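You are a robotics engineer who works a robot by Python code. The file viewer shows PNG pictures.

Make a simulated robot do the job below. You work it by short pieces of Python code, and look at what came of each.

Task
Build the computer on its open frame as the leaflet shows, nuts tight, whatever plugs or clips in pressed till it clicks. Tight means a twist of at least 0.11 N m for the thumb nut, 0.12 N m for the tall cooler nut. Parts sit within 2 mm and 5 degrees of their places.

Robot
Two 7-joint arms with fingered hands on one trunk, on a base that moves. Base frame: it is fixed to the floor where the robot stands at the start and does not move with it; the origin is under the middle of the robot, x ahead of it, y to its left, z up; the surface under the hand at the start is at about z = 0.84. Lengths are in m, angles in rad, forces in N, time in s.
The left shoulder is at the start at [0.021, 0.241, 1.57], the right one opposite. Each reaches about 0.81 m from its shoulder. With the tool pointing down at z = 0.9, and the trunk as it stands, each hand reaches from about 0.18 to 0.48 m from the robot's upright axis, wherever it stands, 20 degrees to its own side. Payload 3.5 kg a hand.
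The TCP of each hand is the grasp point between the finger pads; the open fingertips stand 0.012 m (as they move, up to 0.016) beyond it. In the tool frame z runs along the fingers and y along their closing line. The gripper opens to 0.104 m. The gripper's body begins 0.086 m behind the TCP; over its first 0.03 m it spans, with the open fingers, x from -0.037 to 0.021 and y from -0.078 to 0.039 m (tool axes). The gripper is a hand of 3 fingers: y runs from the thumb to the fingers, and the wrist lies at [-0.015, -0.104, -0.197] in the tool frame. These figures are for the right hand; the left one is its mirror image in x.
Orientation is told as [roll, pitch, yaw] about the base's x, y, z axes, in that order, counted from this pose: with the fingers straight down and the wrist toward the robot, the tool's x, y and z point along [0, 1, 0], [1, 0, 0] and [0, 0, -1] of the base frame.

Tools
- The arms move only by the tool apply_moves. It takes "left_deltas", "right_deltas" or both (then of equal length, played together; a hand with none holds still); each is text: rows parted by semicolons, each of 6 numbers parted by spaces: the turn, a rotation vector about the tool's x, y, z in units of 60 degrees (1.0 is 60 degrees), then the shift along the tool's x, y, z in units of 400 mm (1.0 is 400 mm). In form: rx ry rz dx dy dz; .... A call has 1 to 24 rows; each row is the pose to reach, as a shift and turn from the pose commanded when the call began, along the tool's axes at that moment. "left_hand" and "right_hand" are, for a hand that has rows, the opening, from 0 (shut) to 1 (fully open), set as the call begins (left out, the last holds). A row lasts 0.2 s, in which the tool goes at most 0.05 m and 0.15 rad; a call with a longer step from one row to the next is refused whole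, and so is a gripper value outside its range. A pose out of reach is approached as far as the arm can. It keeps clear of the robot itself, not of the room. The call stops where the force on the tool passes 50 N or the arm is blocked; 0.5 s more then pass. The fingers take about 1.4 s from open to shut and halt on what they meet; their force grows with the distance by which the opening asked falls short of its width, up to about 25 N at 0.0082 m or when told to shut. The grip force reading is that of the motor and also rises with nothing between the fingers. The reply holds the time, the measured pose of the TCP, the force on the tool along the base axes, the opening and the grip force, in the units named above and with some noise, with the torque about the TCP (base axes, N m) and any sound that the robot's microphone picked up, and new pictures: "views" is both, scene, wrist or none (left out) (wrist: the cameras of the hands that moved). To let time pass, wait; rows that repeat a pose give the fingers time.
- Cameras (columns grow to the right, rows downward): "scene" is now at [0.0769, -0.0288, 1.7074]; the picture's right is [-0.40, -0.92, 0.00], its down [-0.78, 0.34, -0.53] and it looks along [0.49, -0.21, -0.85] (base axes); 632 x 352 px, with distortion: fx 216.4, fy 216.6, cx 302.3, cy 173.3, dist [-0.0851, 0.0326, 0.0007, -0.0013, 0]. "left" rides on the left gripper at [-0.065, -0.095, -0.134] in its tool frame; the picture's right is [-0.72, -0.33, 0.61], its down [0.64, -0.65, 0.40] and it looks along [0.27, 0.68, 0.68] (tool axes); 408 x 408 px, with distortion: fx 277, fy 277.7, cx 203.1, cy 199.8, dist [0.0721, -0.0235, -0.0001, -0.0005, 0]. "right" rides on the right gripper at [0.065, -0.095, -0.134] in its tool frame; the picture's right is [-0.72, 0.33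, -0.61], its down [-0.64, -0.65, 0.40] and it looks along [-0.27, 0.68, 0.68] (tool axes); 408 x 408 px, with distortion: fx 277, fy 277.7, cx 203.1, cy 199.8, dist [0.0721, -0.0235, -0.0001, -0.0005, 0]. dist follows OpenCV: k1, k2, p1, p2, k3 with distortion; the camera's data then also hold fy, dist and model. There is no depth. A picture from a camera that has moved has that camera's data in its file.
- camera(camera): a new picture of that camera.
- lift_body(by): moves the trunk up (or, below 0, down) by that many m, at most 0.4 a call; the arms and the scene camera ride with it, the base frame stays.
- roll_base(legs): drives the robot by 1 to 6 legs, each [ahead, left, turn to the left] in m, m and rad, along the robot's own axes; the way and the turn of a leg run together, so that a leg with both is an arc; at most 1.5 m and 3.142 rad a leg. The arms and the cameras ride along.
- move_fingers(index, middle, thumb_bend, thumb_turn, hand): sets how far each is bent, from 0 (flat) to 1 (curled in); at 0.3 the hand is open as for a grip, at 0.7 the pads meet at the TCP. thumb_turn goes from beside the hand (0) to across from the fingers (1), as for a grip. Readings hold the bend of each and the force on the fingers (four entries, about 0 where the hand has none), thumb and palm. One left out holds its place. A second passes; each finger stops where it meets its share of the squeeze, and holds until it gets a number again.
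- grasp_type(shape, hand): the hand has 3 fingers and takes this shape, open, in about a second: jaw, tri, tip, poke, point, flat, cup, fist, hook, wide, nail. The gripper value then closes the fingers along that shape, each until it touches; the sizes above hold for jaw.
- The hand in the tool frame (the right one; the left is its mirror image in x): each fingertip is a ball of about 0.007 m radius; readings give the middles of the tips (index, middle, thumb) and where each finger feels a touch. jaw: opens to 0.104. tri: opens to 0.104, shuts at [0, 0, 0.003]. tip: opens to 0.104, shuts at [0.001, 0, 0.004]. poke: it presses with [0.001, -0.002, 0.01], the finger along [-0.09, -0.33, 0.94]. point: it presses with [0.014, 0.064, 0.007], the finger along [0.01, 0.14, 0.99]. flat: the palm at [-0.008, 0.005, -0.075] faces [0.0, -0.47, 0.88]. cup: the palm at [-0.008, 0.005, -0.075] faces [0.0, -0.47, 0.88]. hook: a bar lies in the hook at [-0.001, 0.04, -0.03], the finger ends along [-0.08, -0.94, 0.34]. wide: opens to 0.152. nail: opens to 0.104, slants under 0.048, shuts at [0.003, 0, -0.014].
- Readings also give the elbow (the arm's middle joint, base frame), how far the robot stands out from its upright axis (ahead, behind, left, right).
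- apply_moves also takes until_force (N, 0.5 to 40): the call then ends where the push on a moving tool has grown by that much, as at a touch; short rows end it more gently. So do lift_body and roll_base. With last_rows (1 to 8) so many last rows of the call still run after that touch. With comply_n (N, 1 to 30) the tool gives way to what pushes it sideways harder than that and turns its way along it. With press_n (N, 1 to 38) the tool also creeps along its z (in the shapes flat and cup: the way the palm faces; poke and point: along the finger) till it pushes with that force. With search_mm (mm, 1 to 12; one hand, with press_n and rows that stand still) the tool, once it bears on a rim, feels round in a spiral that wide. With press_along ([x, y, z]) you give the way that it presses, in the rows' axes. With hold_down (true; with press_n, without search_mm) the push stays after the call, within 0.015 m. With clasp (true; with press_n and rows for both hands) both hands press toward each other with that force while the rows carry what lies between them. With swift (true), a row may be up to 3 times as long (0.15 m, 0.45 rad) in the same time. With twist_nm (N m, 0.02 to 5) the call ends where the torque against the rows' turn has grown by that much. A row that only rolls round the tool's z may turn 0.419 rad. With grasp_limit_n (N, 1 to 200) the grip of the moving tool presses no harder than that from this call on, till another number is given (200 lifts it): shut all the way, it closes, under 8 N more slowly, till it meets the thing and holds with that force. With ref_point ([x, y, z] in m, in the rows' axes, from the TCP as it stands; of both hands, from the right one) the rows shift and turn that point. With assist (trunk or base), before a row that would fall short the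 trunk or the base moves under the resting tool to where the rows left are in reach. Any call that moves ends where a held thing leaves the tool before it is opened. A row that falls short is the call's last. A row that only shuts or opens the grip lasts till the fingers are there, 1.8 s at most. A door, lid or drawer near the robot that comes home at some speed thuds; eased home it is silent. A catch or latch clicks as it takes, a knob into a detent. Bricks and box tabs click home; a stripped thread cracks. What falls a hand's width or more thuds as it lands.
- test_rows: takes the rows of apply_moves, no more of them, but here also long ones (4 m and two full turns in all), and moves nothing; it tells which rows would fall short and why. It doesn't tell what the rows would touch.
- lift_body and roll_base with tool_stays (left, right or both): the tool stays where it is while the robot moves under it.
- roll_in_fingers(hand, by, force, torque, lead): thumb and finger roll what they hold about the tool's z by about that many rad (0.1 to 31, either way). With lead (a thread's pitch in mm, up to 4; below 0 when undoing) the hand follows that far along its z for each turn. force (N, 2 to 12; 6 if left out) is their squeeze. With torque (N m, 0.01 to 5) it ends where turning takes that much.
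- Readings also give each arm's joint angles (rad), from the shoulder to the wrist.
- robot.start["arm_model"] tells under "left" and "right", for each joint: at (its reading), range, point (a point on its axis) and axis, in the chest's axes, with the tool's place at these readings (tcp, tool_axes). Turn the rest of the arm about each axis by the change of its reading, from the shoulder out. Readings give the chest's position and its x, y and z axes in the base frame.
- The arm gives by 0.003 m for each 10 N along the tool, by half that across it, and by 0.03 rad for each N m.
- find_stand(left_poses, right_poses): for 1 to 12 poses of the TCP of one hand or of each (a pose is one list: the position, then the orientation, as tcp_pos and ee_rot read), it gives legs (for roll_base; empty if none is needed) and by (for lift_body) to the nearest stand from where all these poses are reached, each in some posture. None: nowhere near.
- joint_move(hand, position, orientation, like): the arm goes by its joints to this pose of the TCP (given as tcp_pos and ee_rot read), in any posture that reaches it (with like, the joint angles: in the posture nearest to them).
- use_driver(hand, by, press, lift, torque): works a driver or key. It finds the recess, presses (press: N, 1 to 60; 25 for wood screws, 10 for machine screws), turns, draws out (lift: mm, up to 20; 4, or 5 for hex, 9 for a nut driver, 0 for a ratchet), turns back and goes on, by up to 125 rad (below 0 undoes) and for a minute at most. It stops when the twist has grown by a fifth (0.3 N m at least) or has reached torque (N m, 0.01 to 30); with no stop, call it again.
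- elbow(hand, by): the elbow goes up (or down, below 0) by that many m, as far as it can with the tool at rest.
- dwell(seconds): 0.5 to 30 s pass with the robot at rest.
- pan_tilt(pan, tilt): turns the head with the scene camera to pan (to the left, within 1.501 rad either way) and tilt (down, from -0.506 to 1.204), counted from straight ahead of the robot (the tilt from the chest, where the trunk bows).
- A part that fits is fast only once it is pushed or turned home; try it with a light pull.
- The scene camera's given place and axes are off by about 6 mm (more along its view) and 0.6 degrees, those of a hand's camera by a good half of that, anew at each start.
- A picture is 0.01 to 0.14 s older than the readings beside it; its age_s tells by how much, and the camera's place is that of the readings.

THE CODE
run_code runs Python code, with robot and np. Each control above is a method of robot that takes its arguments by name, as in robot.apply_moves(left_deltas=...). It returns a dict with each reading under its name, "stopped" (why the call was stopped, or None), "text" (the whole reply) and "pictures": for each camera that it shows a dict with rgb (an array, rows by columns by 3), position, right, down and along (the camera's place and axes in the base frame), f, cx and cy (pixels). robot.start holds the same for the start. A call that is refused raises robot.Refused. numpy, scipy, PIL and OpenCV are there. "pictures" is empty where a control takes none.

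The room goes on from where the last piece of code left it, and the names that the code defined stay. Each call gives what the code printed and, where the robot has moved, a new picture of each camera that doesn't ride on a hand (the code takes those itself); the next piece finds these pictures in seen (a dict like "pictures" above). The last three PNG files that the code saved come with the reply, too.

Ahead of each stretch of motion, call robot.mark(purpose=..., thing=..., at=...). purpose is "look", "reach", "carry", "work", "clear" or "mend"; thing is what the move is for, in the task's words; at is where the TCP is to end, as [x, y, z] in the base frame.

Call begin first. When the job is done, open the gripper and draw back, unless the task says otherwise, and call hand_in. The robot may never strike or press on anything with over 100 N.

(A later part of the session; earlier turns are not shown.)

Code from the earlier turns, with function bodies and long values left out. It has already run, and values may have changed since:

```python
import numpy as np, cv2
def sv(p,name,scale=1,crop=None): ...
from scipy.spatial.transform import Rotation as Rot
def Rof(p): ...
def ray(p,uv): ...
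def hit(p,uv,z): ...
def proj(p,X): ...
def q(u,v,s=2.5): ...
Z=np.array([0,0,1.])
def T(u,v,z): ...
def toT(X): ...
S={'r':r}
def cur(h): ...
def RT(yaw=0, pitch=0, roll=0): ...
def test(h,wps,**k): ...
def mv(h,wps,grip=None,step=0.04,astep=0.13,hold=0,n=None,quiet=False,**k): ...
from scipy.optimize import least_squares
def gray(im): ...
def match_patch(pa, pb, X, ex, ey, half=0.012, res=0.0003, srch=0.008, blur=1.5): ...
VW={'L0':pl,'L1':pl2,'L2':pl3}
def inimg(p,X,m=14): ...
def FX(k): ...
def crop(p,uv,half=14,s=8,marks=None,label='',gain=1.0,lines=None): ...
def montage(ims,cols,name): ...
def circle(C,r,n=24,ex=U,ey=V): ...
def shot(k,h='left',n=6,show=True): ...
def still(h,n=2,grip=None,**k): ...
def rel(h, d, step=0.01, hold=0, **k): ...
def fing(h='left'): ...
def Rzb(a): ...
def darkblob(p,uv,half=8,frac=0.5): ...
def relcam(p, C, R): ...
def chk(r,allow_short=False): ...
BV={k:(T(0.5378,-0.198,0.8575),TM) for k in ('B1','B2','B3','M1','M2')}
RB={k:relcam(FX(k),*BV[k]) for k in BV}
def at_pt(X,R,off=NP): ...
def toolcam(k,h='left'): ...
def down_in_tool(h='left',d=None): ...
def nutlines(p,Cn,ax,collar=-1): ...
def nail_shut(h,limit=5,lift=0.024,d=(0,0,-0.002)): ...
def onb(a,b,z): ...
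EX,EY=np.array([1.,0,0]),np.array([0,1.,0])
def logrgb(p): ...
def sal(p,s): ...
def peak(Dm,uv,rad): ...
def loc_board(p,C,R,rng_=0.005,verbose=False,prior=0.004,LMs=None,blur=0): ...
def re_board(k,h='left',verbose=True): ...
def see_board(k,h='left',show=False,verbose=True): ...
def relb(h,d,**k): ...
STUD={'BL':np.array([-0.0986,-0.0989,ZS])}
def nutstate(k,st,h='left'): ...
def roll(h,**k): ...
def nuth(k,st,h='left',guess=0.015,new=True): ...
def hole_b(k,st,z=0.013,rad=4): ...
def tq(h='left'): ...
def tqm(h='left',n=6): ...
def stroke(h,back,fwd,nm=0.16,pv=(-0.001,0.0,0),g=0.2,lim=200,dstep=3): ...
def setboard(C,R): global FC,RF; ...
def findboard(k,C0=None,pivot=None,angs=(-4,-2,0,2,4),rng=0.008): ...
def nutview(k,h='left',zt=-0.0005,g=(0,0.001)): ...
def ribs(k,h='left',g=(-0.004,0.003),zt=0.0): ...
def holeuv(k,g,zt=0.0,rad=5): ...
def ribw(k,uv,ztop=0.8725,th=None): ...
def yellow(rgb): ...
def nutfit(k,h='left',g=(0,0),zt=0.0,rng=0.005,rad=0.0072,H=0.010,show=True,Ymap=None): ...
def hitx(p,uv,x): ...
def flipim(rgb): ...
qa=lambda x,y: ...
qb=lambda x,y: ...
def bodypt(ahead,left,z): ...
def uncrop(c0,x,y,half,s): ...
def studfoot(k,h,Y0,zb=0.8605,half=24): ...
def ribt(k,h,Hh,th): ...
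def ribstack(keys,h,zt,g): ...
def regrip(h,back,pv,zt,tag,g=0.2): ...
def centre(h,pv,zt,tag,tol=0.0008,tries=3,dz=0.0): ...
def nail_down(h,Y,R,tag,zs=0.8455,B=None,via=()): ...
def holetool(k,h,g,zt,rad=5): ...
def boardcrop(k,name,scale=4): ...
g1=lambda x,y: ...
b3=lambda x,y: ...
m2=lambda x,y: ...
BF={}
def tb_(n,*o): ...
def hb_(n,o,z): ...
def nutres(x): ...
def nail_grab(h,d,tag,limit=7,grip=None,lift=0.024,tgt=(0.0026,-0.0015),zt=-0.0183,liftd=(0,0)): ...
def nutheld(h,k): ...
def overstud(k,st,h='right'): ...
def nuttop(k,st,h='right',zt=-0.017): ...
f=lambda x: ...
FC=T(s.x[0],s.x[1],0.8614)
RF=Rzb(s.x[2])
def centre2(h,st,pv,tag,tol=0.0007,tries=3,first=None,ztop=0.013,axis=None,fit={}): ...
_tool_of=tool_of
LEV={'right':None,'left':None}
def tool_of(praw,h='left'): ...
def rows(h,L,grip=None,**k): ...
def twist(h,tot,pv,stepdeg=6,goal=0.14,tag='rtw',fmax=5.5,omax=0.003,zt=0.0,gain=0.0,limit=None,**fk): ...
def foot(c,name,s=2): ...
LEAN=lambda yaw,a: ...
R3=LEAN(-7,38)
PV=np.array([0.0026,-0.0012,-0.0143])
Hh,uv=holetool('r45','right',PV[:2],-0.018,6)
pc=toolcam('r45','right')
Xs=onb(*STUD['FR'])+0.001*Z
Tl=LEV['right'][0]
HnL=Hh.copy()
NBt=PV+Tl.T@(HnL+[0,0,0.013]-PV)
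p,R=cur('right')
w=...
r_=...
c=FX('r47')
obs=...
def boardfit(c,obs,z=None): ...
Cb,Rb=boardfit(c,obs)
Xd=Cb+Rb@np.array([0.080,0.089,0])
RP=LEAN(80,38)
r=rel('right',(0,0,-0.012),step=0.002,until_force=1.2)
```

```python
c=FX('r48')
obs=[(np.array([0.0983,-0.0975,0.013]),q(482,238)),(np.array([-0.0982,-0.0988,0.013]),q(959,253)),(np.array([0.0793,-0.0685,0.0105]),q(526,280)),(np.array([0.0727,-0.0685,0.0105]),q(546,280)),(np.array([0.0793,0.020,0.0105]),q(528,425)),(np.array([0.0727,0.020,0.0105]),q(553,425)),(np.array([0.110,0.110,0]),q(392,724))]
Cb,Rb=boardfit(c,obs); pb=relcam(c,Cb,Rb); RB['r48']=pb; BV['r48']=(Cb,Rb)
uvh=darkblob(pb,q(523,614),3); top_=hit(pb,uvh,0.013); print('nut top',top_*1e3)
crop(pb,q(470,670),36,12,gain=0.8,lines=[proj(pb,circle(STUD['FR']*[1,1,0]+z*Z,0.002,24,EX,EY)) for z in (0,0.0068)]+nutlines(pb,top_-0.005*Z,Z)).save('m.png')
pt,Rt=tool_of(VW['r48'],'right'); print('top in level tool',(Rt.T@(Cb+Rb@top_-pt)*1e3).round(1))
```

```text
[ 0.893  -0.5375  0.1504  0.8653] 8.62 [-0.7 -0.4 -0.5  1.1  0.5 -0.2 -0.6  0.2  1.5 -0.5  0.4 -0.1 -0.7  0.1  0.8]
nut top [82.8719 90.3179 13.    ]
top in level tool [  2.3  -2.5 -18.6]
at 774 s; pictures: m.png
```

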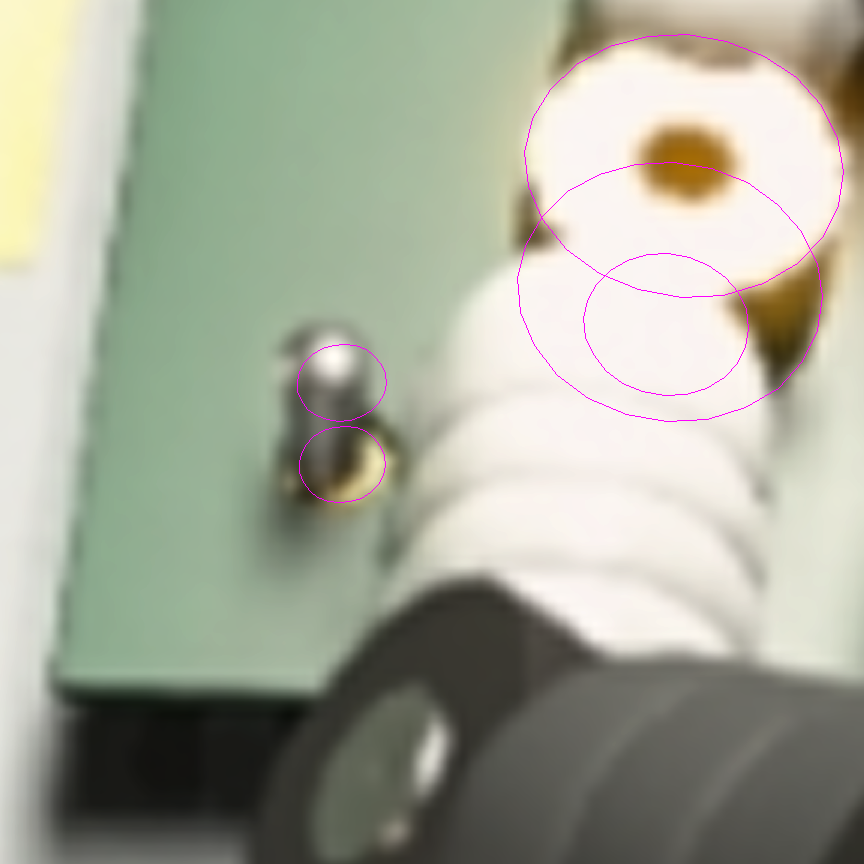

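```python
c0=q(470,670); Sf=hit(pb,uncrop(c0,322,448,36,12),0.0); print('stud foot',Sf*1e3); STUD['FR']=Sf+[0,0,0.007]
def track(k,ref,pts,h='right',half=0.007,new=True,verbose=True,srch=0.006,minc=0.75,n=8):
    if new: shot(k,h,n=n,show=False)
    C,R=BV[ref]; p0=relcam(FX(k),C,R); pa=RB[ref]; p_=p0; piv=p0['position']+0.17*p0['along']
    def mod(x):
        Q=Rot.from_rotvec(x[3:]).as_matrix(); o=dict(p0); o['position']=piv+Q@(p0['position']-piv)+x[:3]; o['right'],o['down'],o['along']=(Q@Rof(p0)).T; return o
    x=np.zeros(6)
    for it in range(3):
        ob=[]
        for X in pts:
            if not inimg(p_,X,6): continue
            Y,cc=match_patch(pa,p_,X,EX,EY,half=half,srch=srch if it==0 else 0.002)
            if Y is not None and cc>minc: ob.append((X,proj(p_,Y)))
        if len(ob)<3: print('track: too few',len(ob)); break
        Xs_=np.array([o[0] for o in ob]); uv_=np.array([o[1] for o in ob])
        s=least_squares(lambda x:np.r_[(proj(mod(x),Xs_)-uv_).ravel(),0.2*x[3:]/0.004,0.2*x[:3]/0.003],x,loss='soft_l1',f_scale=0.25,x_scale=0.001); x=s.x; p_=mod(x)
    e=np.linalg.norm(proj(p_,Xs_)-uv_,axis=1) if len(ob)>=3 else np.zeros(1)
    if verbose: print(k,'track n %d/%d'%(len(ob),len(pts)),'res',e.round(2),'shift',(x[:3]*1e3).round(1),'turn',np.degrees(x[3:]).round(2))
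    RB[k]=p_; c=FX(k); Rb=Rof(c)@Rof(p_).T; BV[k]=(c['position']-Rb@p_['position'],Rb)
    pt,Rt=tool_of(VW[k],h); return p_,Rb.T@(pt-BV[k][0]),Rb.T@Rt
TP=[np.array(x_) for x_ in ([0.076,0.018,0.0105],[0.076,-0.067,0.0105],[0.0983,-0.0975,0.013],[-0.0982,-0.0988,0.013],[0.039,-0.054,0.0155])]+[hit(pb,q(375,633),-0.0114),hit(pb,q(421,366),-0.0114),hit(pb,q(690,880),0.0015),hit(pb,q(705,965),0.0015),hit(pb,q(576,409),0.003),hit(pb,q(700,196),0.030),hit(pb,q(392,724),0)]
NBL=Rt.T@(Cb+Rb@(top_*[1,1,0])-pt); TOPL=NBL-[0,0,0.013]
def over2(k,st,ref='r48'):
    p_,tb,Rtb=track(k,ref,TP); pc=toolcam(k,'right'); Hh=hit(pc,darkblob(pc,proj(pc,TOPL),4),TOPL[2]); e=tb+Rtb@(Hh+[0,0,0.013])-STUD[st]
    print('  top in tool',(Hh*1e3).round(1),'bottom - stud tip',(e*1e3).round(1)); return e
d=STUD['FR']-top_*[1,1,0]
robot.mark(purpose='carry',thing='thumb nut',at=[float(v_) for v_ in cur('right')[0]+RF@(d-[0,0,0.003])])
p,R=cur('right'); r=chk(mv('right',[(p+0.008*Z,R),(p+RF@(d*[0.4,0.4,0]+[0,0,0.0125]),R),(p+RF@(d+[0,0,0.005]),R)],step=0.005,hold=1)); fing('right')
e=over2('r49','FR'); sv(VW['r49'],'l.png',2.5)
```

```text
stud foot [98.9945 97.6843  0.    ]
right T [ 0.9811 -0.4309  0.8701] F [ 0.4 -0.8  0.3] w 0.0086 gf 4.1 | stop: None | right joints allow a turn about the tool's z of: [2.443, -1.222]
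   err mm [-3.  -0.9 -1.7] deg 0.11
  tips [[0.0029, 0.0106, -0.0137], [-0.0087, -0.0045, -0.0542], [0.0021, -0.0147, -0.0153]] forces [3.6, 0.1, 0.0, 0.0, 3.7, 0.0] torque [ 0.   -0.01 -0.02]
r49 track n 5/12 res [0.22 0.1  0.06 0.14 0.03] shift [ 0.4  0.3 -1.5] turn [ 0.08  0.1  -0.07]
  top in tool [  2.1  -2.6 -18.6] bottom - stud tip [-1.1 -0.7  3.3]
at 775 s; pictures: scene, l.png
```

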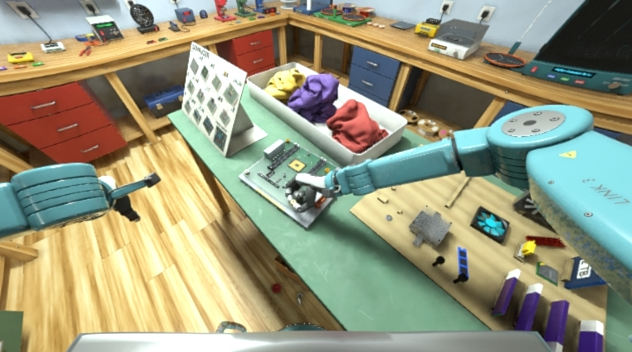

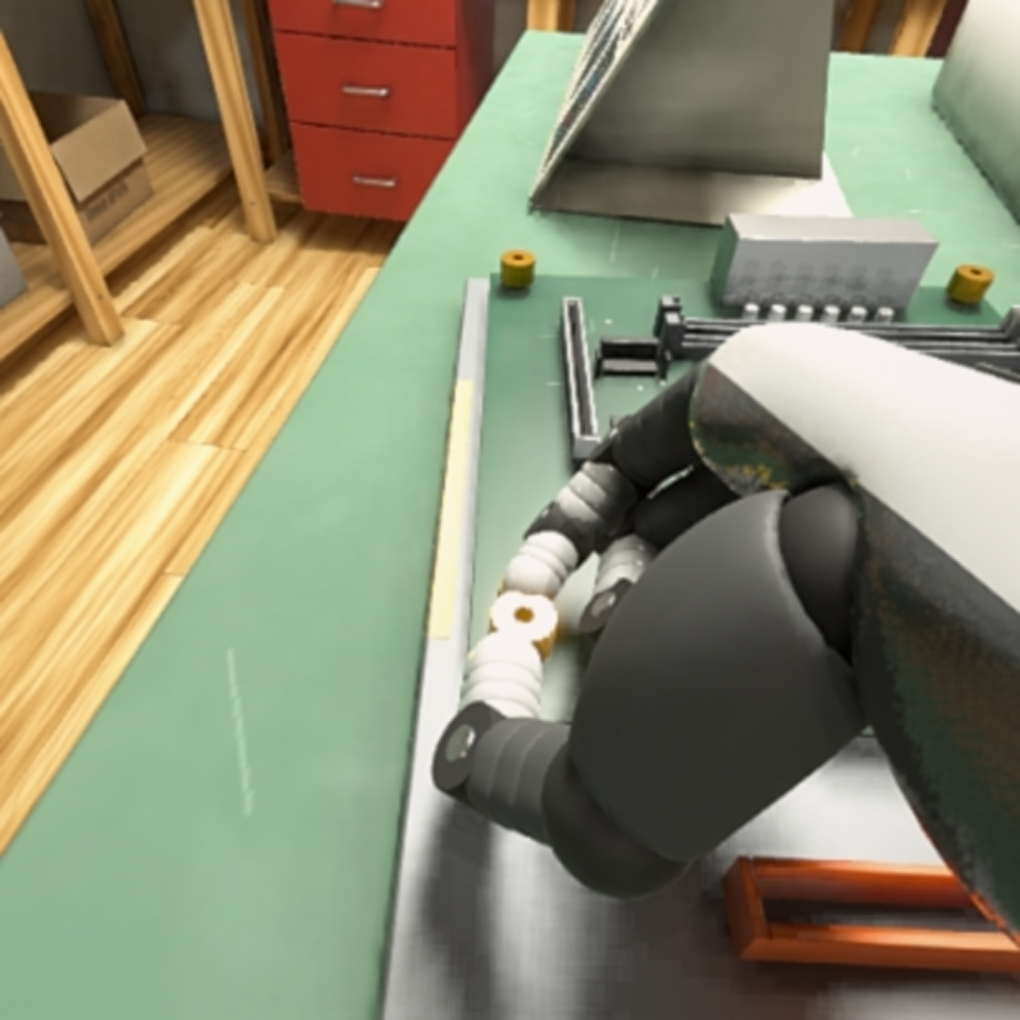

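```python
_mp=match_patch
def match_patch(pa,pb,X,ex,ey,half=0.012,res=0.0005,srch=0.008,blur=1.0): return _mp(pa,pb,X,ex,ey,half,res,srch,blur)
p_,tb,Rtb=track('r49','r48',TP,new=False); print((tb+Rtb@NBL-STUD['FR'])*1e3)
r=relb('right',(0.0008,0.0005,-0.001),hold=1); e=over2('r50','FR')
if np.abs(e[:2]).max()>0.0009:
    r=relb('right',(-0.6*e[0],-0.6*e[1],0),hold=1); e=over2('r50','FR')
if np.abs(e[:2]).max()<0.0012:
    r=relb('right',(-0.3*e[0],-0.3*e[1],-0.008),step=0.0016,until_force=1.0); fing('right'); e=over2('r51','FR')
```

```text
r49 track n 6/12 res [0.19 0.13 0.07 0.14 0.03 0.13] shift [ 0.4  0.2 -1.5] turn [ 0.11  0.1  -0.08]
[-0.83   -0.8942  3.3261]
right T [ 0.9842 -0.431   0.8695] F [ 0.3 -0.2  0.5] w 0.0086 gf 3.5 | stop: None | right joints allow a turn about the tool's z of: [2.443, -1.222]
r50 track n 4/12 res [1.49 0.35 0.26 1.05] shift [-4.   0.  -6.6] turn [-1.83 -0.01  0.3 ]
  top in tool [  2.1  -2.6 -18.6] bottom - stud tip [-2.9 -1.7 -5. ]
right T [ 0.9871 -0.4274  0.8697] F [-0.2 -0.2 -0.1] w 0.0086 gf 3.0 | stop: None | right joints allow a turn about the tool's z of: [2.443, -1.396]
r50 track n 6/12 res [0.12 0.11 0.08 0.17 0.03 0.06] shift [-1.3  1.1 -0.8] turn [ 0.01  0.07 -0.15]
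  top in tool [  2.1  -2.6 -18.6] bottom - stud tip [2.4 1.8 2.3]
at 776 s; pictures: scene
```

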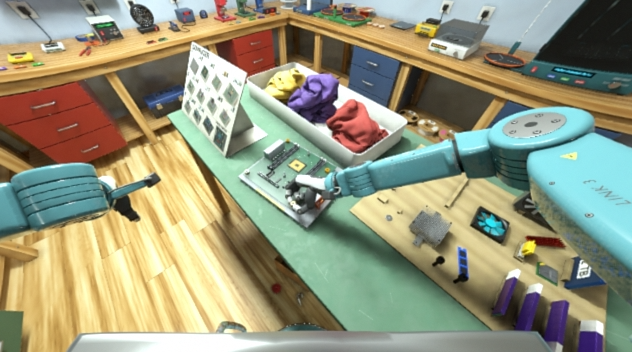

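```python
def mpatch(pa,pb_,X,hp=7,srch=8):
    # image patch round X in pa, warped by the level plane through X into pb_; returns the pixel in pb_
    ub=proj(pb_,X); g=np.arange(-hp,hp+.01,0.5); UU=np.stack(np.meshgrid(ub[0]+g,ub[1]+g),-1).reshape(-1,2)
    D=ray(pb_,UU); P=pb_['position']+D*((X[2]-pb_['position'][2])/D[:,2])[:,None]; ua=proj(pa,P).reshape(len(g),len(g),2).astype(np.float32)
    if ua.min()<1 or ua.max()>406: return None,0,0
    A=cv2.remap(gray(pa['rgb']).astype(np.float32),ua[...,0],ua[...,1],cv2.INTER_CUBIC)
    G=np.arange(-hp-srch,hp+srch+.01,0.5); M=np.meshgrid(ub[0]+G,ub[1]+G); B=cv2.remap(gray(pb_['rgb']).astype(np.float32),M[0].astype(np.float32),M[1].astype(np.float32),cv2.INTER_CUBIC,borderMode=cv2.BORDER_REPLICATE)
    m=cv2.matchTemplate(B,A,cv2.TM_CCOEFF_NORMED); j,i=np.unravel_index(m.argmax(),m.shape)
    if i<1 or j<1 or i>=m.shape[1]-1 or j>=m.shape[0]-1: return None,0,0
    Hs=-np.array([[m[j,i+1]+m[j,i-1]-2*m[j,i],(m[j+1,i+1]+m[j-1,i-1]-m[j+1,i-1]-m[j-1,i+1])/4],[0,m[j+1,i]+m[j-1,i]-2*m[j,i]]]); Hs[1,0]=Hs[0,1]
    w,v=np.linalg.eigh(Hs)
    if w[1]<=0: return None,0,0
    d=np.linalg.solve(Hs+1e-4*np.eye(2),[(m[j,i+1]-m[j,i-1])/2,(m[j+1,i]-m[j-1,i])/2]); d=np.clip(d,-1,1)
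    W=v@np.diag(np.sqrt(np.clip(w,0,0.02)/0.02))@v.T
    return ub+(np.array([i,j])+d)*0.5-srch,m[j,i],W
def track(k,ref,pts,h='right',new=True,verbose=True,srch=7,minc=0.85,n=8,hp=7,guess=None,rot=0.004):
    if new: shot(k,h,n=n,show=False)
    C,R=BV[ref] if guess is None else guess; p0=relcam(FX(k),C,R); pa=RB[ref]; p_=p0; piv=p0['position']+0.17*p0['along']
    def mod(x):
        Q=Rot.from_rotvec(x[3:]).as_matrix(); o=dict(p0); o['position']=piv+Q@(p0['position']-piv)+x[:3]; o['right'],o['down'],o['along']=(Q@Rof(p0)).T; return o
    x=np.zeros(6); e=np.zeros(1); ob=[]
    for it,sr in enumerate((srch,3,1.5)):
        ob=[]
        for X in pts:
            if not inimg(p_,X,6) or (X-p_['position'])@p_['along']<0.03: continue
            u_,cc,W=mpatch(pa,p_,X,hp,sr)
            if u_ is not None and cc>minc: ob.append((X,u_,W))
        if len(ob)<3: print('track: too few',len(ob)); break
        Xs_=np.array([o[0] for o in ob]); uv_=np.array([o[1] for o in ob]); W_=np.array([o[2] for o in ob])
        res=lambda x:np.einsum('nij,nj->ni',W_,proj(mod(x),Xs_)-uv_)
        s=least_squares(lambda x:np.r_[res(x).ravel(),0.2*x[3:]/rot,0.2*x[:3]/0.003],x,loss='cauchy',f_scale=1.0 if it==0 else 0.25,x_scale=0.001); x=s.x; p_=mod(x); e=np.linalg.norm(res(x),axis=1)
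    if verbose: print(k,'track n %d/%d'%(len(ob),len(pts)),'med res %.2f max %.2f'%(np.median(e),e.max()),'shift',(x[:3]*1e3).round(1),'turn',np.degrees(x[3:]).round(2))
    RB[k]=p_; c=FX(k); Rb=Rof(c)@Rof(p_).T; BV[k]=(c['position']-Rb@p_['position'],Rb)
    pt,Rt=tool_of(VW[k],h); return p_,Rb.T@(pt-BV[k][0]),Rb.T@Rt
TP+= [hit(pb,q(*xy),z) for xy,z in (((403,500),-0.0114),((425,450),0),((410,580),0),((800,878),0.0015),((800,985),-0.0114),((342,780),-0.0114),((565,335),0.006),((775,295),0.007),((915,222),0.03),((455,257),0))]
for k in ('r49','r50'):
    p_,tb,Rtb=track(k,'r48',TP,new=False); print((tb+Rtb@NBL-STUD['FR'])*1e3)
```

```text
r49 track n 11/22 med res 0.17 max 0.90 shift [ 0.3  1.5 -1. ] turn [ 0.01 -0.01  0.07]
[-1.0054  0.3288  3.7396]
r50 track n 10/22 med res 0.13 max 0.60 shift [-1.5  2.8 -0.1] turn [-0.06 -0.09  0.04]
[2.4526 3.3022 3.0399]
at 776 s; pictures: none, as the robot has not moved
```

```python
P48=_tool_of(VW['r48'],'right')[0]
def over2(k,st,ref='r48'):
    p_,tb,Rtb=track(k,ref,TP); e=tb+Rtb@NBL-STUD[st]; e2=RF.T@(_tool_of(VW[k],'right')[0]-P48)-d
    pc=toolcam(k,'right'); Hh=hit(pc,darkblob(pc,proj(pc,TOPL),4),TOPL[2])
    print('  top in tool',(Hh*1e3).round(1),'by picture',(e*1e3).round(1),'by readings',(e2*1e3).round(1)); return np.array([0.8*e[0]+0.2*e2[0],0.55*e[1]+0.45*e2[1],0.5*(e[2]+e2[2])])
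r=relb('right',(-0.0018,-0.0016,0),hold=1); e=over2('r51','FR')
if np.abs(e[:2]).max()>0.001:
    r=relb('right',(-0.6*e[0],-0.6*e[1],-0.0005),hold=1); e=over2('r51','FR')
if np.abs(e[:2]).max()<0.0011:
    r=relb('right',(-0.3*e[0],-0.3*e[1],-0.008),step=0.0016,until_force=1.0); fing('right'); e=over2('r52','FR')
```

```text
right T [ 0.9837 -0.4294  0.8685] F [ 0.5  0.1 -0.7] w 0.0086 gf 2.4 | stop: None | right joints allow a turn about the tool's z of: [2.443, -1.222]
r51 track n 9/22 med res 0.06 max 0.42 shift [-0.3  0.5 -0.4] turn [-0.05  0.04 -0.12]
  top in tool [  2.1  -2.6 -18.6] by picture [0.3 0.2 2.4] by readings [ 0.6 -0.2  2.8]
right T [ 0.9842 -0.4302  0.8643] F [ 0.3 -0.4  0.3] w 0.0089 gf 3.6 | stop: stopped in row 6 (right hand): the force on the tool changed by as much as was asked; the commanded pose now lies on the row's line, as far along as the tool got | right joints allow a turn about the tool's z of: [2.443, -1.222] / stopped in row 6 (right hand): the force on the tool changed by as much as was asked; the commanded pose now lies on the row's line, as far along as the tool got
  tips [[0.004, 0.0112, -0.0126], [-0.0081, -0.0032, -0.0541], [0.0034, -0.014, -0.015]] forces [3.1, 0.1, 0.1, 0.0, 2.8, 0.1] torque [0.   0.05 0.01]
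r52 track n 11/22 med res 0.16 max 0.47 shift [-1.1  2.8  0.9] turn [ 0.01 -0.06  0.11]
  top in tool [  2.6  -3.  -18.6] by picture [-0.4  0.  -3.2] by readings [ 0.7 -2.7 -4.1]
at 778 s; pictures: scene
```

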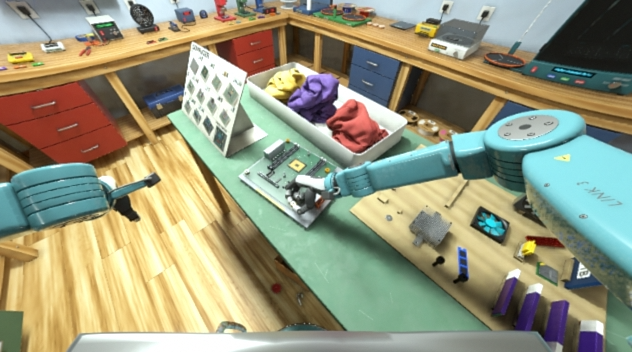

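```python
pt,Rt=tool_of(VW['r52'],'right'); Xn=pt+Rt@TOPL; print(toT(Xn))
RP=RT(100); PVN=(0.0024,-0.0013,-0.014)
r=still('right',2,grip=0.21)
p,R=cur('right'); w=[(p+0.003*Z,R),at_pt(Xn+0.0005*Z,RP,np.array([0.0024,-0.0013,-0.0185]))]
r_=test('right',w+[at_pt(Xn,RT(30),np.array([0.0024,-0.0013,-0.0185]))],step=0.01)
robot.mark(purpose='work',thing='thumb nut',at=[float(v_) for v_ in w[-1][0]])
r=chk(mv('right',w,step=0.006,astep=0.1,hold=1)); LEV['right']=None; fing('right')
setboard(*BV['r48']); shot('r53','right'); pb,tb,Rtb,o=re_board('r53','right'); Hh,I=nutfit('r53','right',g=PVN[:2],zt=-0.018,rng=0.007); print(tb*1e3)
```

```text
[ 0.9775 -0.4287  0.8812]
right T [ 0.9841 -0.43    0.8644] F [-0.2 -1.1 -0.6] w 0.0217 gf 0.1 | stop: None | right joints allow a turn about the tool's z of: [2.443, -1.222]
test right 16 every row is in reach
right fingertips at the last pose, as now bent (base frame): [[0.759, -0.734, 0.877], [0.779, -0.718, 0.911], [0.796, -0.728, 0.878]]
right T [ 0.9752 -0.4311  0.8639] F [0.6 0.5 0.3] w 0.0221 gf 0.2 | stop: None | right joints allow a turn about the tool's z of: [2.443, -1.571]
   err mm [-0.2 -0.7  0.7] deg 0.45
  tips [[0.0027, 0.0182, -0.0136], [-0.009, -0.0036, -0.0475], [0.003, -0.0187, -0.0147]] forces [0.0, 0.1, 0.0, 0.0, 0.0, 0.0] torque [ 0.01 -0.01  0.04]
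board now [ 0.893  -0.5375  0.8614] yaw 8.62
r53 nut in tool [  5.4  -4.5 -18. ] score 0.30
[96.3713 92.9478  1.7833]
at 782 s; pictures: scene, l.png, m.png
```

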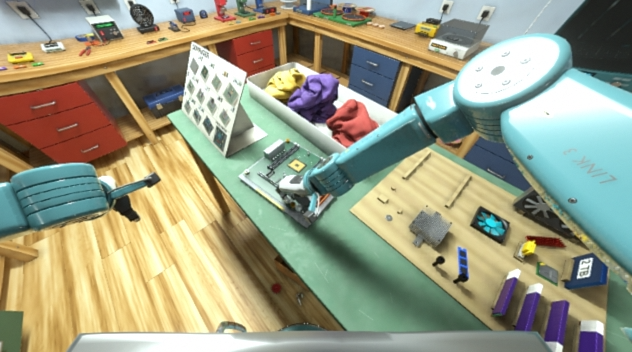

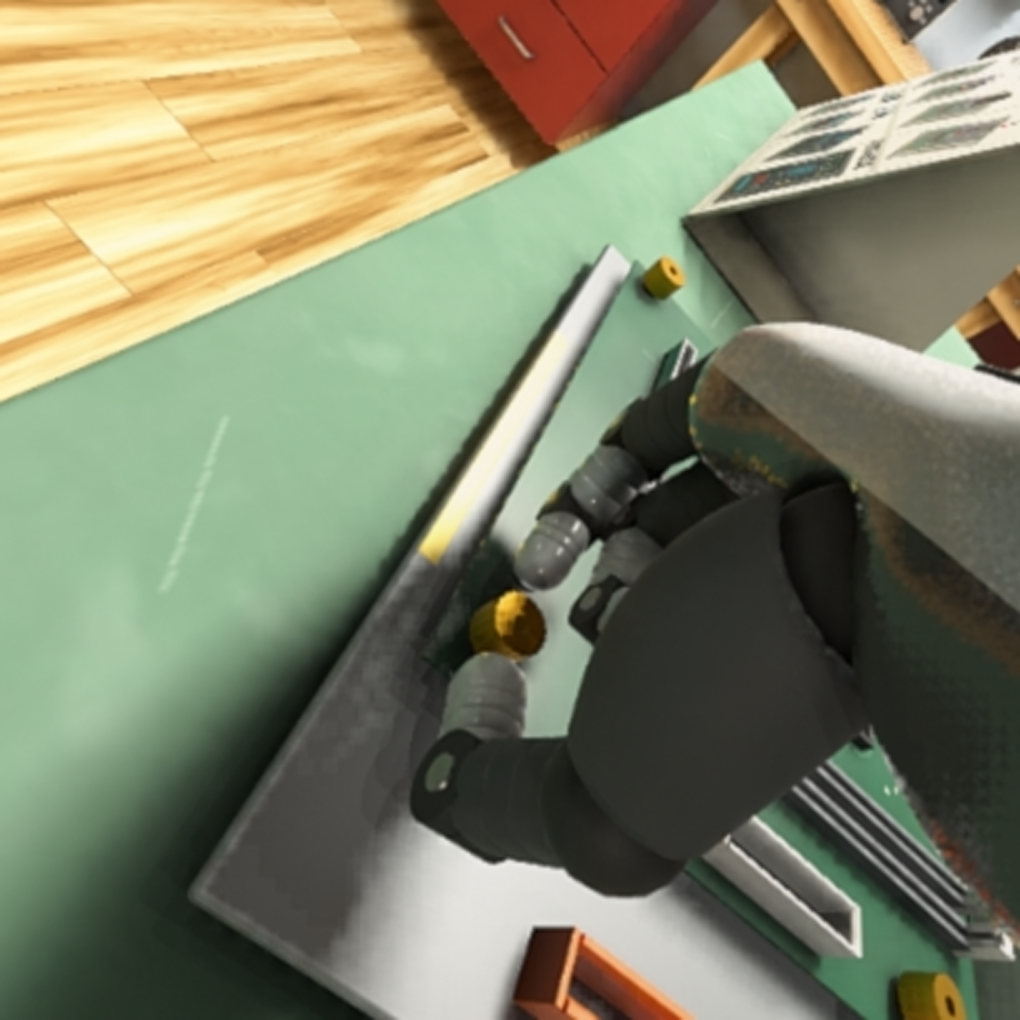

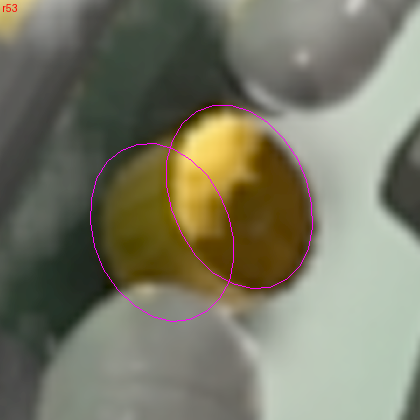

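```python
c=shot('r54','right',n=8)
for zt in (-0.018,-0.016,-0.014,-0.012): 
    Hh,I=nutfit('r54','right',g=PVN[:2],zt=zt,rng=0.007,show=False)
ims=[]
for zt in (-0.018,-0.015,-0.012):
    Hh,I=nutfit('r54','right',g=PVN[:2],zt=zt,rng=0.007,show=False); ims.append(I)
montage(ims,3,'m.png')
print(cur('right')[0],toT(cur('right')[0])); fing('right')
try:
    pb,tb,Rtb,o=re_board('r54','right'); print(tb,len(o))
except Exception as e: print(e)
```

```text
r54 nut in tool [  5.4  -4.5 -18. ] score 0.30
r54 nut in tool [  4.4  -2.9 -16. ] score 0.29
r54 nut in tool [  3.4  -1.5 -14. ] score 0.29
r54 nut in tool [  2.2   0.1 -12. ] score 0.28
r54 nut in tool [  5.4  -4.5 -18. ] score 0.30
r54 nut in tool [  3.8  -2.3 -15. ] score 0.29
r54 nut in tool [  2.2   0.1 -12. ] score 0.28
[ 0.7756 -0.7316  0.8639] [ 0.9752 -0.4311  0.8639]
  tips [[0.0027, 0.0182, -0.0136], [-0.009, -0.0036, -0.0475], [0.003, -0.0187, -0.0147]] forces [0.0, 0.1, 0.0, 0.0, 0.0, 0.0] torque [ 0.01 -0.01  0.04]
[0.0964 0.0929 0.0018] 0
at 782 s; pictures: l.png, m.png
```

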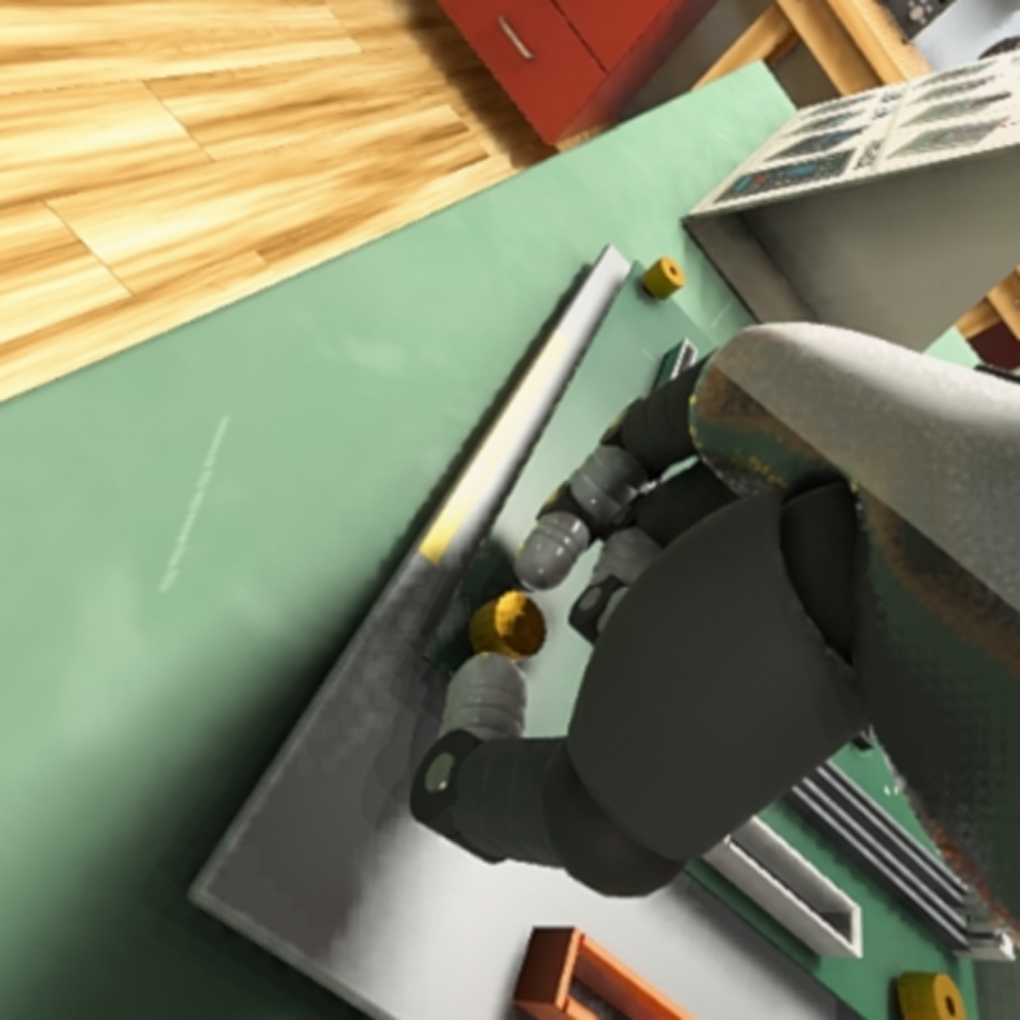

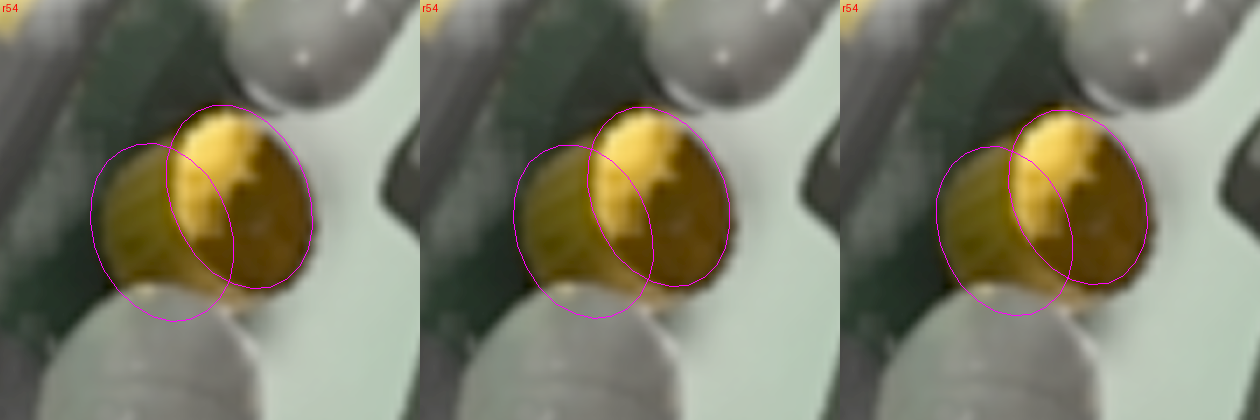

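```python
print(STUD); print(BF)
c=FX('r54')
pb=relcam(c,FC,RF)
ims=[]
for nm,X in [('FL',[*STUD['FL'][:2],0.013]),('BR',[*STUD['BR'][:2],0.013]),('sock',[-0.034,0.1,0.009]),('FR',[*STUD['FR'][:2],0.0165])]:
    uv=proj(pb,np.array(X)); print(nm,uv)
    ims.append(crop(pb,uv,30,8,gain=1.2,label=nm))
montage(ims,4,'m.png')
```

```text
{'BL': array([-0.0986, -0.0989,  0.0085]), 'FL': array([ 0.098 , -0.098 ,  0.0085]), 'FR': array([0.099 , 0.0977, 0.007 ]), 'BR': array([-0.0695,  0.0983,  0.0068])}
{'sock FR': array([0.0192, 0.1063, 0.0086]), 'sock BL': array([-0.0289,  0.0914,  0.0149]), 'sock BRc': array([-0.0342,  0.1054,  0.0086]), 'sock FLc': array([0.0204, 0.0945, 0.0086]), 'sock BLc': array([-0.0344,  0.0932,  0.0086]), 'cstud F': array([0.0315, 0.0047, 0.0221]), 'cstud B': array([-0.0915,  0.0036,  0.0221]), 'cstud B2': array([-0.0926,  0.0032,  0.0221]), 'pin': array([0.0545, 0.039 , 0.0046]), 'pci RB': array([0.0727, 0.0198, 0.0107]), 'pci RF': array([0.0791, 0.02  , 0.0104]), 'pci LB': array([ 0.073 , -0.0689,  0.0114]), 'pci LF': array([ 0.0798, -0.0678,  0.0092]), 'coin': array([0.0555, 0.0733, 0.0015]), 'lat1': array([ 0.0393, -0.0597,  0.0155]), 'lat2': array([ 0.0391, -0.047 ,  0.0162]), 'lat3': array([0.0387, 0.0555, 0.0155]), 'lat4': array([0.0386, 0.0684, 0.0155]), 'w1': array([-0.0996, -0.0604,  0.0155]), 'w2': array([-0.0995, -0.0468,  0.0155]), 'w3': array([-0.0991,  0.0552,  0.0155]), 'w4': array([-0.0986,  0.0685,  0.0155]), 'cpu BR': array([-0.0511,  0.0293,  0.004 ]), 'cpu FR': array([-0.0077,  0.0301,  0.004 ]), 'cpu FL': array([-0.0079, -0.0187,  0.004 ]), 'cpu BL': array([-0.0519, -0.021 ,  0.004 ]), 'BR tip': array([-0.0684,  0.0977,  0.0085]), 'BR foot': array([-0.069 ,  0.0981,  0.    ]), 'FL foot': array([ 0.0983, -0.0969,  0.    ]), 'drv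 BL': array([-0.0473,  0.1363,  0.01  ]), 'drv BL foot': array([-0.055 ,  0.1401, -0.0105])}
FL [267.216  110.6559]
BR [377.584  407.1011]
sock [340.3065 382.2403]
FR [206.8009 252.2222]
at 782 s; pictures: m.png
```

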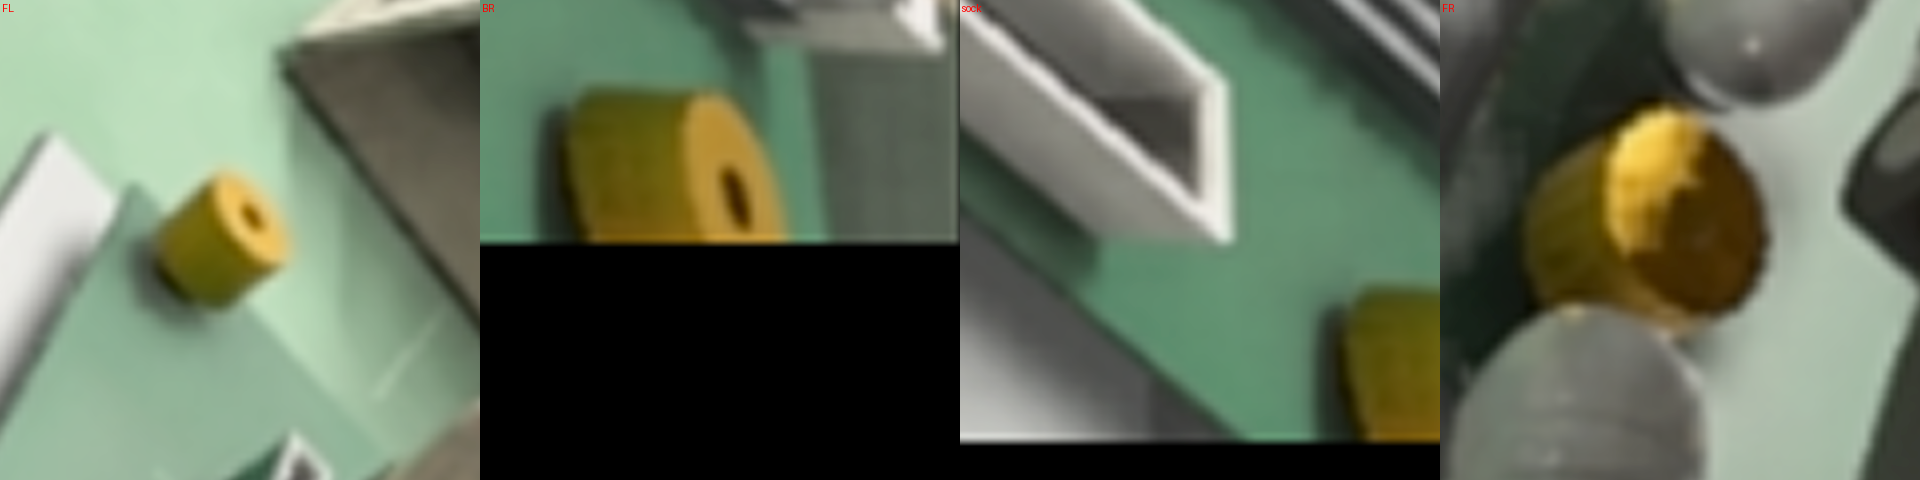

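```python
obs=[([*STUD['FL'][:2],0.013],(268.7,107.7)),([*STUD['BR'][:2],0.013],(379.7,402.1)),(BF['sock BRc'],(343.8,382.2)),(BF['sock BLc'],(343.8,362.5)),([*STUD['FR'][:2],0.0165],(207.8,248.7))]
obs=[(np.array(a),np.array(b)) for a,b in obs]
C,R=boardfit(c,obs)
pt,Rt=tool_of(VW['r54'],'right'); tb=R.T@(pt-C); print(tb, (Rt.T@(C+R@np.array([*STUD['FR'][:2],0.0165])-pt)*1e3).round(1))
```

```text
[ 0.895  -0.5409  0.1625  0.8634] 9.31 [-1.1 -1.2  0.  -2.6 -1.   2.4 -1.4  2.4  2.5 -1.3  0.4]
[ 0.0961  0.0955 -0.0003] [  3.   -2.  -16.8]
at 782 s; pictures: none, as the robot has not moved
```

```python
r=chk(rows('right',[(0,0,0,0.0006,-0.0005,0.0012),(0,0,0,0.0012,-0.001,0.0025)],ref_point=list(PVN)))
shot('r55','right',n=6,show=False); Hh,I=nutfit('r55','right',g=PVN[:2],zt=-0.018,rng=0.007); print(toT(cur('right')[0]))
```

```text
right T [ 0.9756 -0.4291  0.8604] F [0.2 0.3 1.2] w 0.0221 gf 0.0 | stop: None | right joints allow a turn about the tool's z of: [2.443, -1.745]
r55 nut in tool [  2.8  -1.7 -18. ] score 0.33
[ 0.9756 -0.4291  0.8604]
at 783 s; pictures: scene, m.png
```

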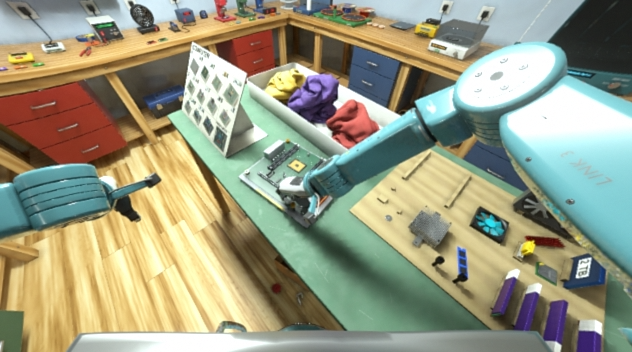

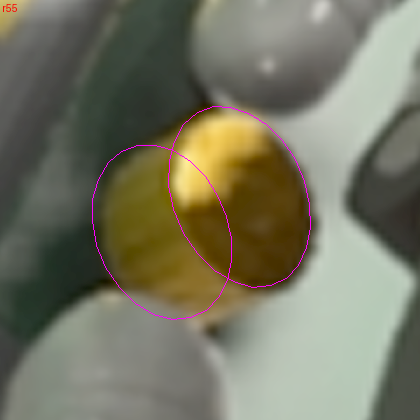

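```python
r=roll('right',by=7,force=7); print(r['text'][:700])
shot('r56','right',n=6,show=False); Hh,I=nutfit('r56','right',g=PVN[:2],zt=-0.017,rng=0.007); print(toT(cur('right')[0]))
```

```text
right T [ 0.9762 -0.4303  0.8594] F [0.1 0.  0.3] w 0.0176 gf 0.0 | stop: None | fingers rolled: 7.016 / strokes: 11
  tips [[0.0078, 0.0158, -0.014], [-0.0092, -0.0028, -0.0507], [-0.0019, -0.0162, -0.016]] forces [0.0, 0.1, 0.0, 0.0, 0.0, 0.0] torque [-0.01  0.03  0.01]
  t 807.6
time: 807.6
left_tcp_pos: [1.0296, -0.9943, 0.9908]
left_ee_rot: [-0.001, -0.083, -1.765]
left_wrist_force: [-0.1, -0.1, -0.3]
left_mean force: [0.09, -0.18, 0.14]
left_ft_torque: [-0.01, 0.01, 0.01]
left_gripper_width: 0.0265
left_finger_force: 0.0
left_shape: tip
left_bend: [0.59, 0.93, 0.6, 1.0]
left_finger forces: [0.0, 0.1, 0.0, 0.0, 0.0, 0.0]
left_fingertips: [[0.0006, 0.0198, 0.0044], [0.008, -0.0037, -0.0469], [0.0003, -0.0203, 0.0033]]
left_joint angles: [0.834, 1.384, -0.993, 2.512, 0.607, -1.808, 1.895]
left_elbow: [1.3113, -1.0119, 1.1986]
right_tcp_pos: [0.7768, -0.7312, 0.8594]
right_ee_rot: [0.007, -0.006, -1.738]
right_wrist_force: [0.1, 0.0, 0.3]
right_mean force: [-0.4, -1.
r56 nut in tool [  1.8  -1.5 -17. ] score 0.30
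[ 0.9762 -0.4303  0.8594]
at 808 s; pictures: scene, m.png
```

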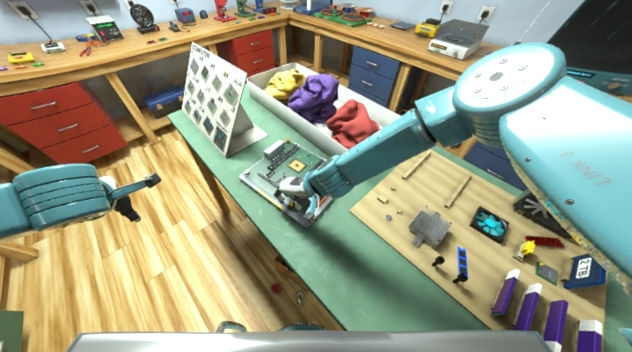

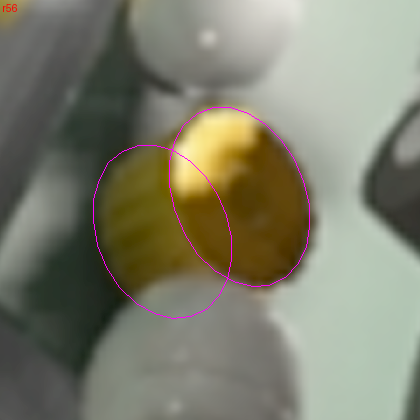

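```python
r=roll('right',by=7,force=7)
shot('r57','right',n=6,show=False); Hh,I=nutfit('r57','right',g=PVN[:2],zt=-0.017,rng=0.007); print(toT(cur('right')[0])); print([l for l in r['text'].split('\n') if 'slip' in l or 'sound' in l or 'mean' in l])
```

```text
right T [ 0.9764 -0.4303  0.8594] F [ 0.8  0.2 -0.4] w 0.0178 gf 0.0 | stop: None | fingers rolled: 6.981 / strokes: 11
  tips [[0.0081, 0.0161, -0.0123], [-0.0092, -0.0028, -0.0507], [-0.0009, -0.0157, -0.0163]] forces [0.0, 0.0, 0.0, 0.1, 0.0, 0.0] torque [-0.03 -0.   -0.01]
  t 832.4
r57 nut in tool [  2.2  -2.1 -17. ] score 0.29
[ 0.9764 -0.4303  0.8594]
['left_mean force: [-0.19, 0.06, -0.12]', 'right_mean force: [-0.05, -1.05, 0.33]']
at 832 s; pictures: scene, m.png
```

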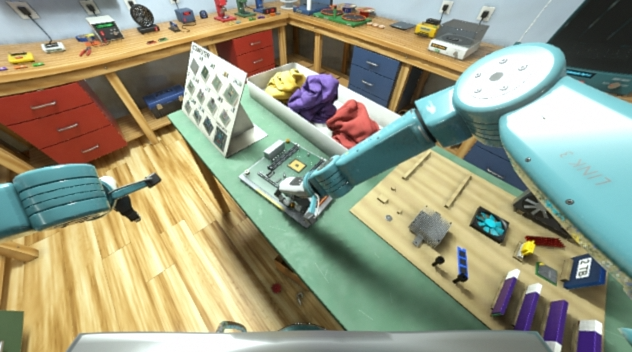

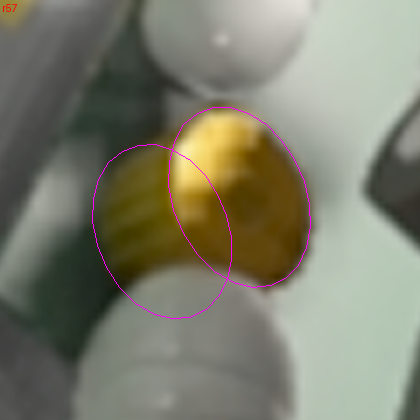

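```python
r=chk(rows('right',[(0,0,0,0,0,0.0004),(0,0,0,0,0,0.0008)]))
shot('r58','right',n=6,show=False); Hh,I=nutfit('r58','right',g=PVN[:2],zt=-0.017,rng=0.007)
if abs(Hh[0]-0.0022)<0.0013:
    r=roll('right',by=7,force=7)
    shot('r58b','right',n=6,show=False); Hh,I=nutfit('r58b','right',g=PVN[:2],zt=-0.017,rng=0.007); print(toT(cur('right')[0])); print([l for l in r['text'].split('\n') if 'slip' in l or 'sound' in l or 'mean' in l])
```

```text
right T [ 0.976  -0.4291  0.86  ] F [0.  0.5 0.6] w 0.0193 gf 0.1 | stop: None | right joints allow a turn about the tool's z of: [2.443, -1.571]
r58 nut in tool [  3.   -0.9 -17. ] score 0.28
right T [ 0.9759 -0.43    0.8599] F [ 0.4 -0.9 -0.3] w 0.0172 gf 0.1 | stop: it turns too hard, or the strokes slip, at about 0.12 N m | fingers rolled: 6.039 / strokes: 8 / stopped: it turns too hard, or the strokes slip, at about 0.12 N m
  tips [[0.0031, 0.017, -0.0124], [-0.0077, -0.0032, -0.0517], [0.003, -0.0166, -0.0156]] forces [0.0, 0.1, 0.1, 0.0, 0.0, 0.1] torque [-0.01 -0.   -0.01]
  t 852.2
r58b nut in tool [  1.6  -2.7 -17. ] score 0.25
[ 0.9759 -0.43    0.8599]
['left_mean force: [0.03, -0.01, 0.04]', 'right_mean force: [-0.18, -1.71, 0.2]', 'stopped: it turns too hard, or the strokes slip, at about 0.12 N m']
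at 852 s; pictures: scene, m.png
```

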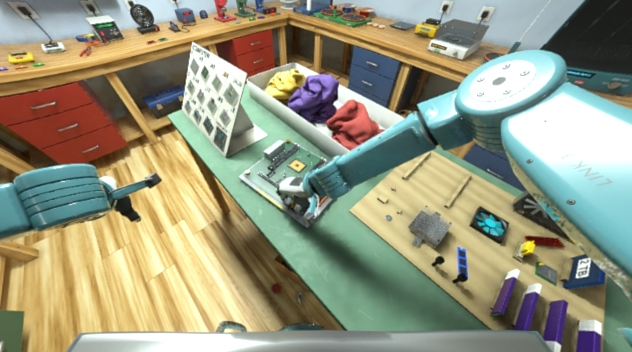

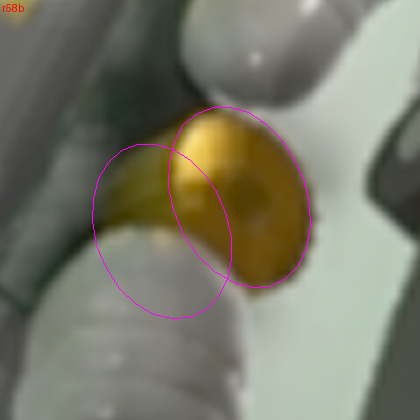

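```python
def bfit(k):
    c=FX(k); return c
r=chk(rows('right',[(0,0,0,-0.0004,-0.0003,0.0007),(0,0,0,-0.0008,-0.0006,0.0014)],grip=0.2,ref_point=list(PVN)))
shot('r59','right',n=8,show=True); 
for zt in (-0.018,-0.017): Hh,I=nutfit('r59','right',g=PVN[:2],zt=zt,rng=0.007)
print(toT(cur('right')[0])); fing('right')
```

```text
right T [ 0.9757 -0.4293  0.8585] F [-1.   0.9 -0.8] w 0.0207 gf 0.1 | stop: None | right joints allow a turn about the tool's z of: [2.443, -1.745]
r59 nut in tool [  1.8  -1.3 -18. ] score 0.27
r59 nut in tool [  1.4  -0.3 -17. ] score 0.27
[ 0.9757 -0.4293  0.8585]
  tips [[0.0031, 0.018, -0.0133], [-0.008, -0.0037, -0.047], [0.0014, -0.018, -0.0152]] forces [0.0, 0.0, 0.0, 0.0, 0.0, 0.0] torque [-0.02  0.    0.02]
at 853 s; pictures: scene, l.png, m.png
```

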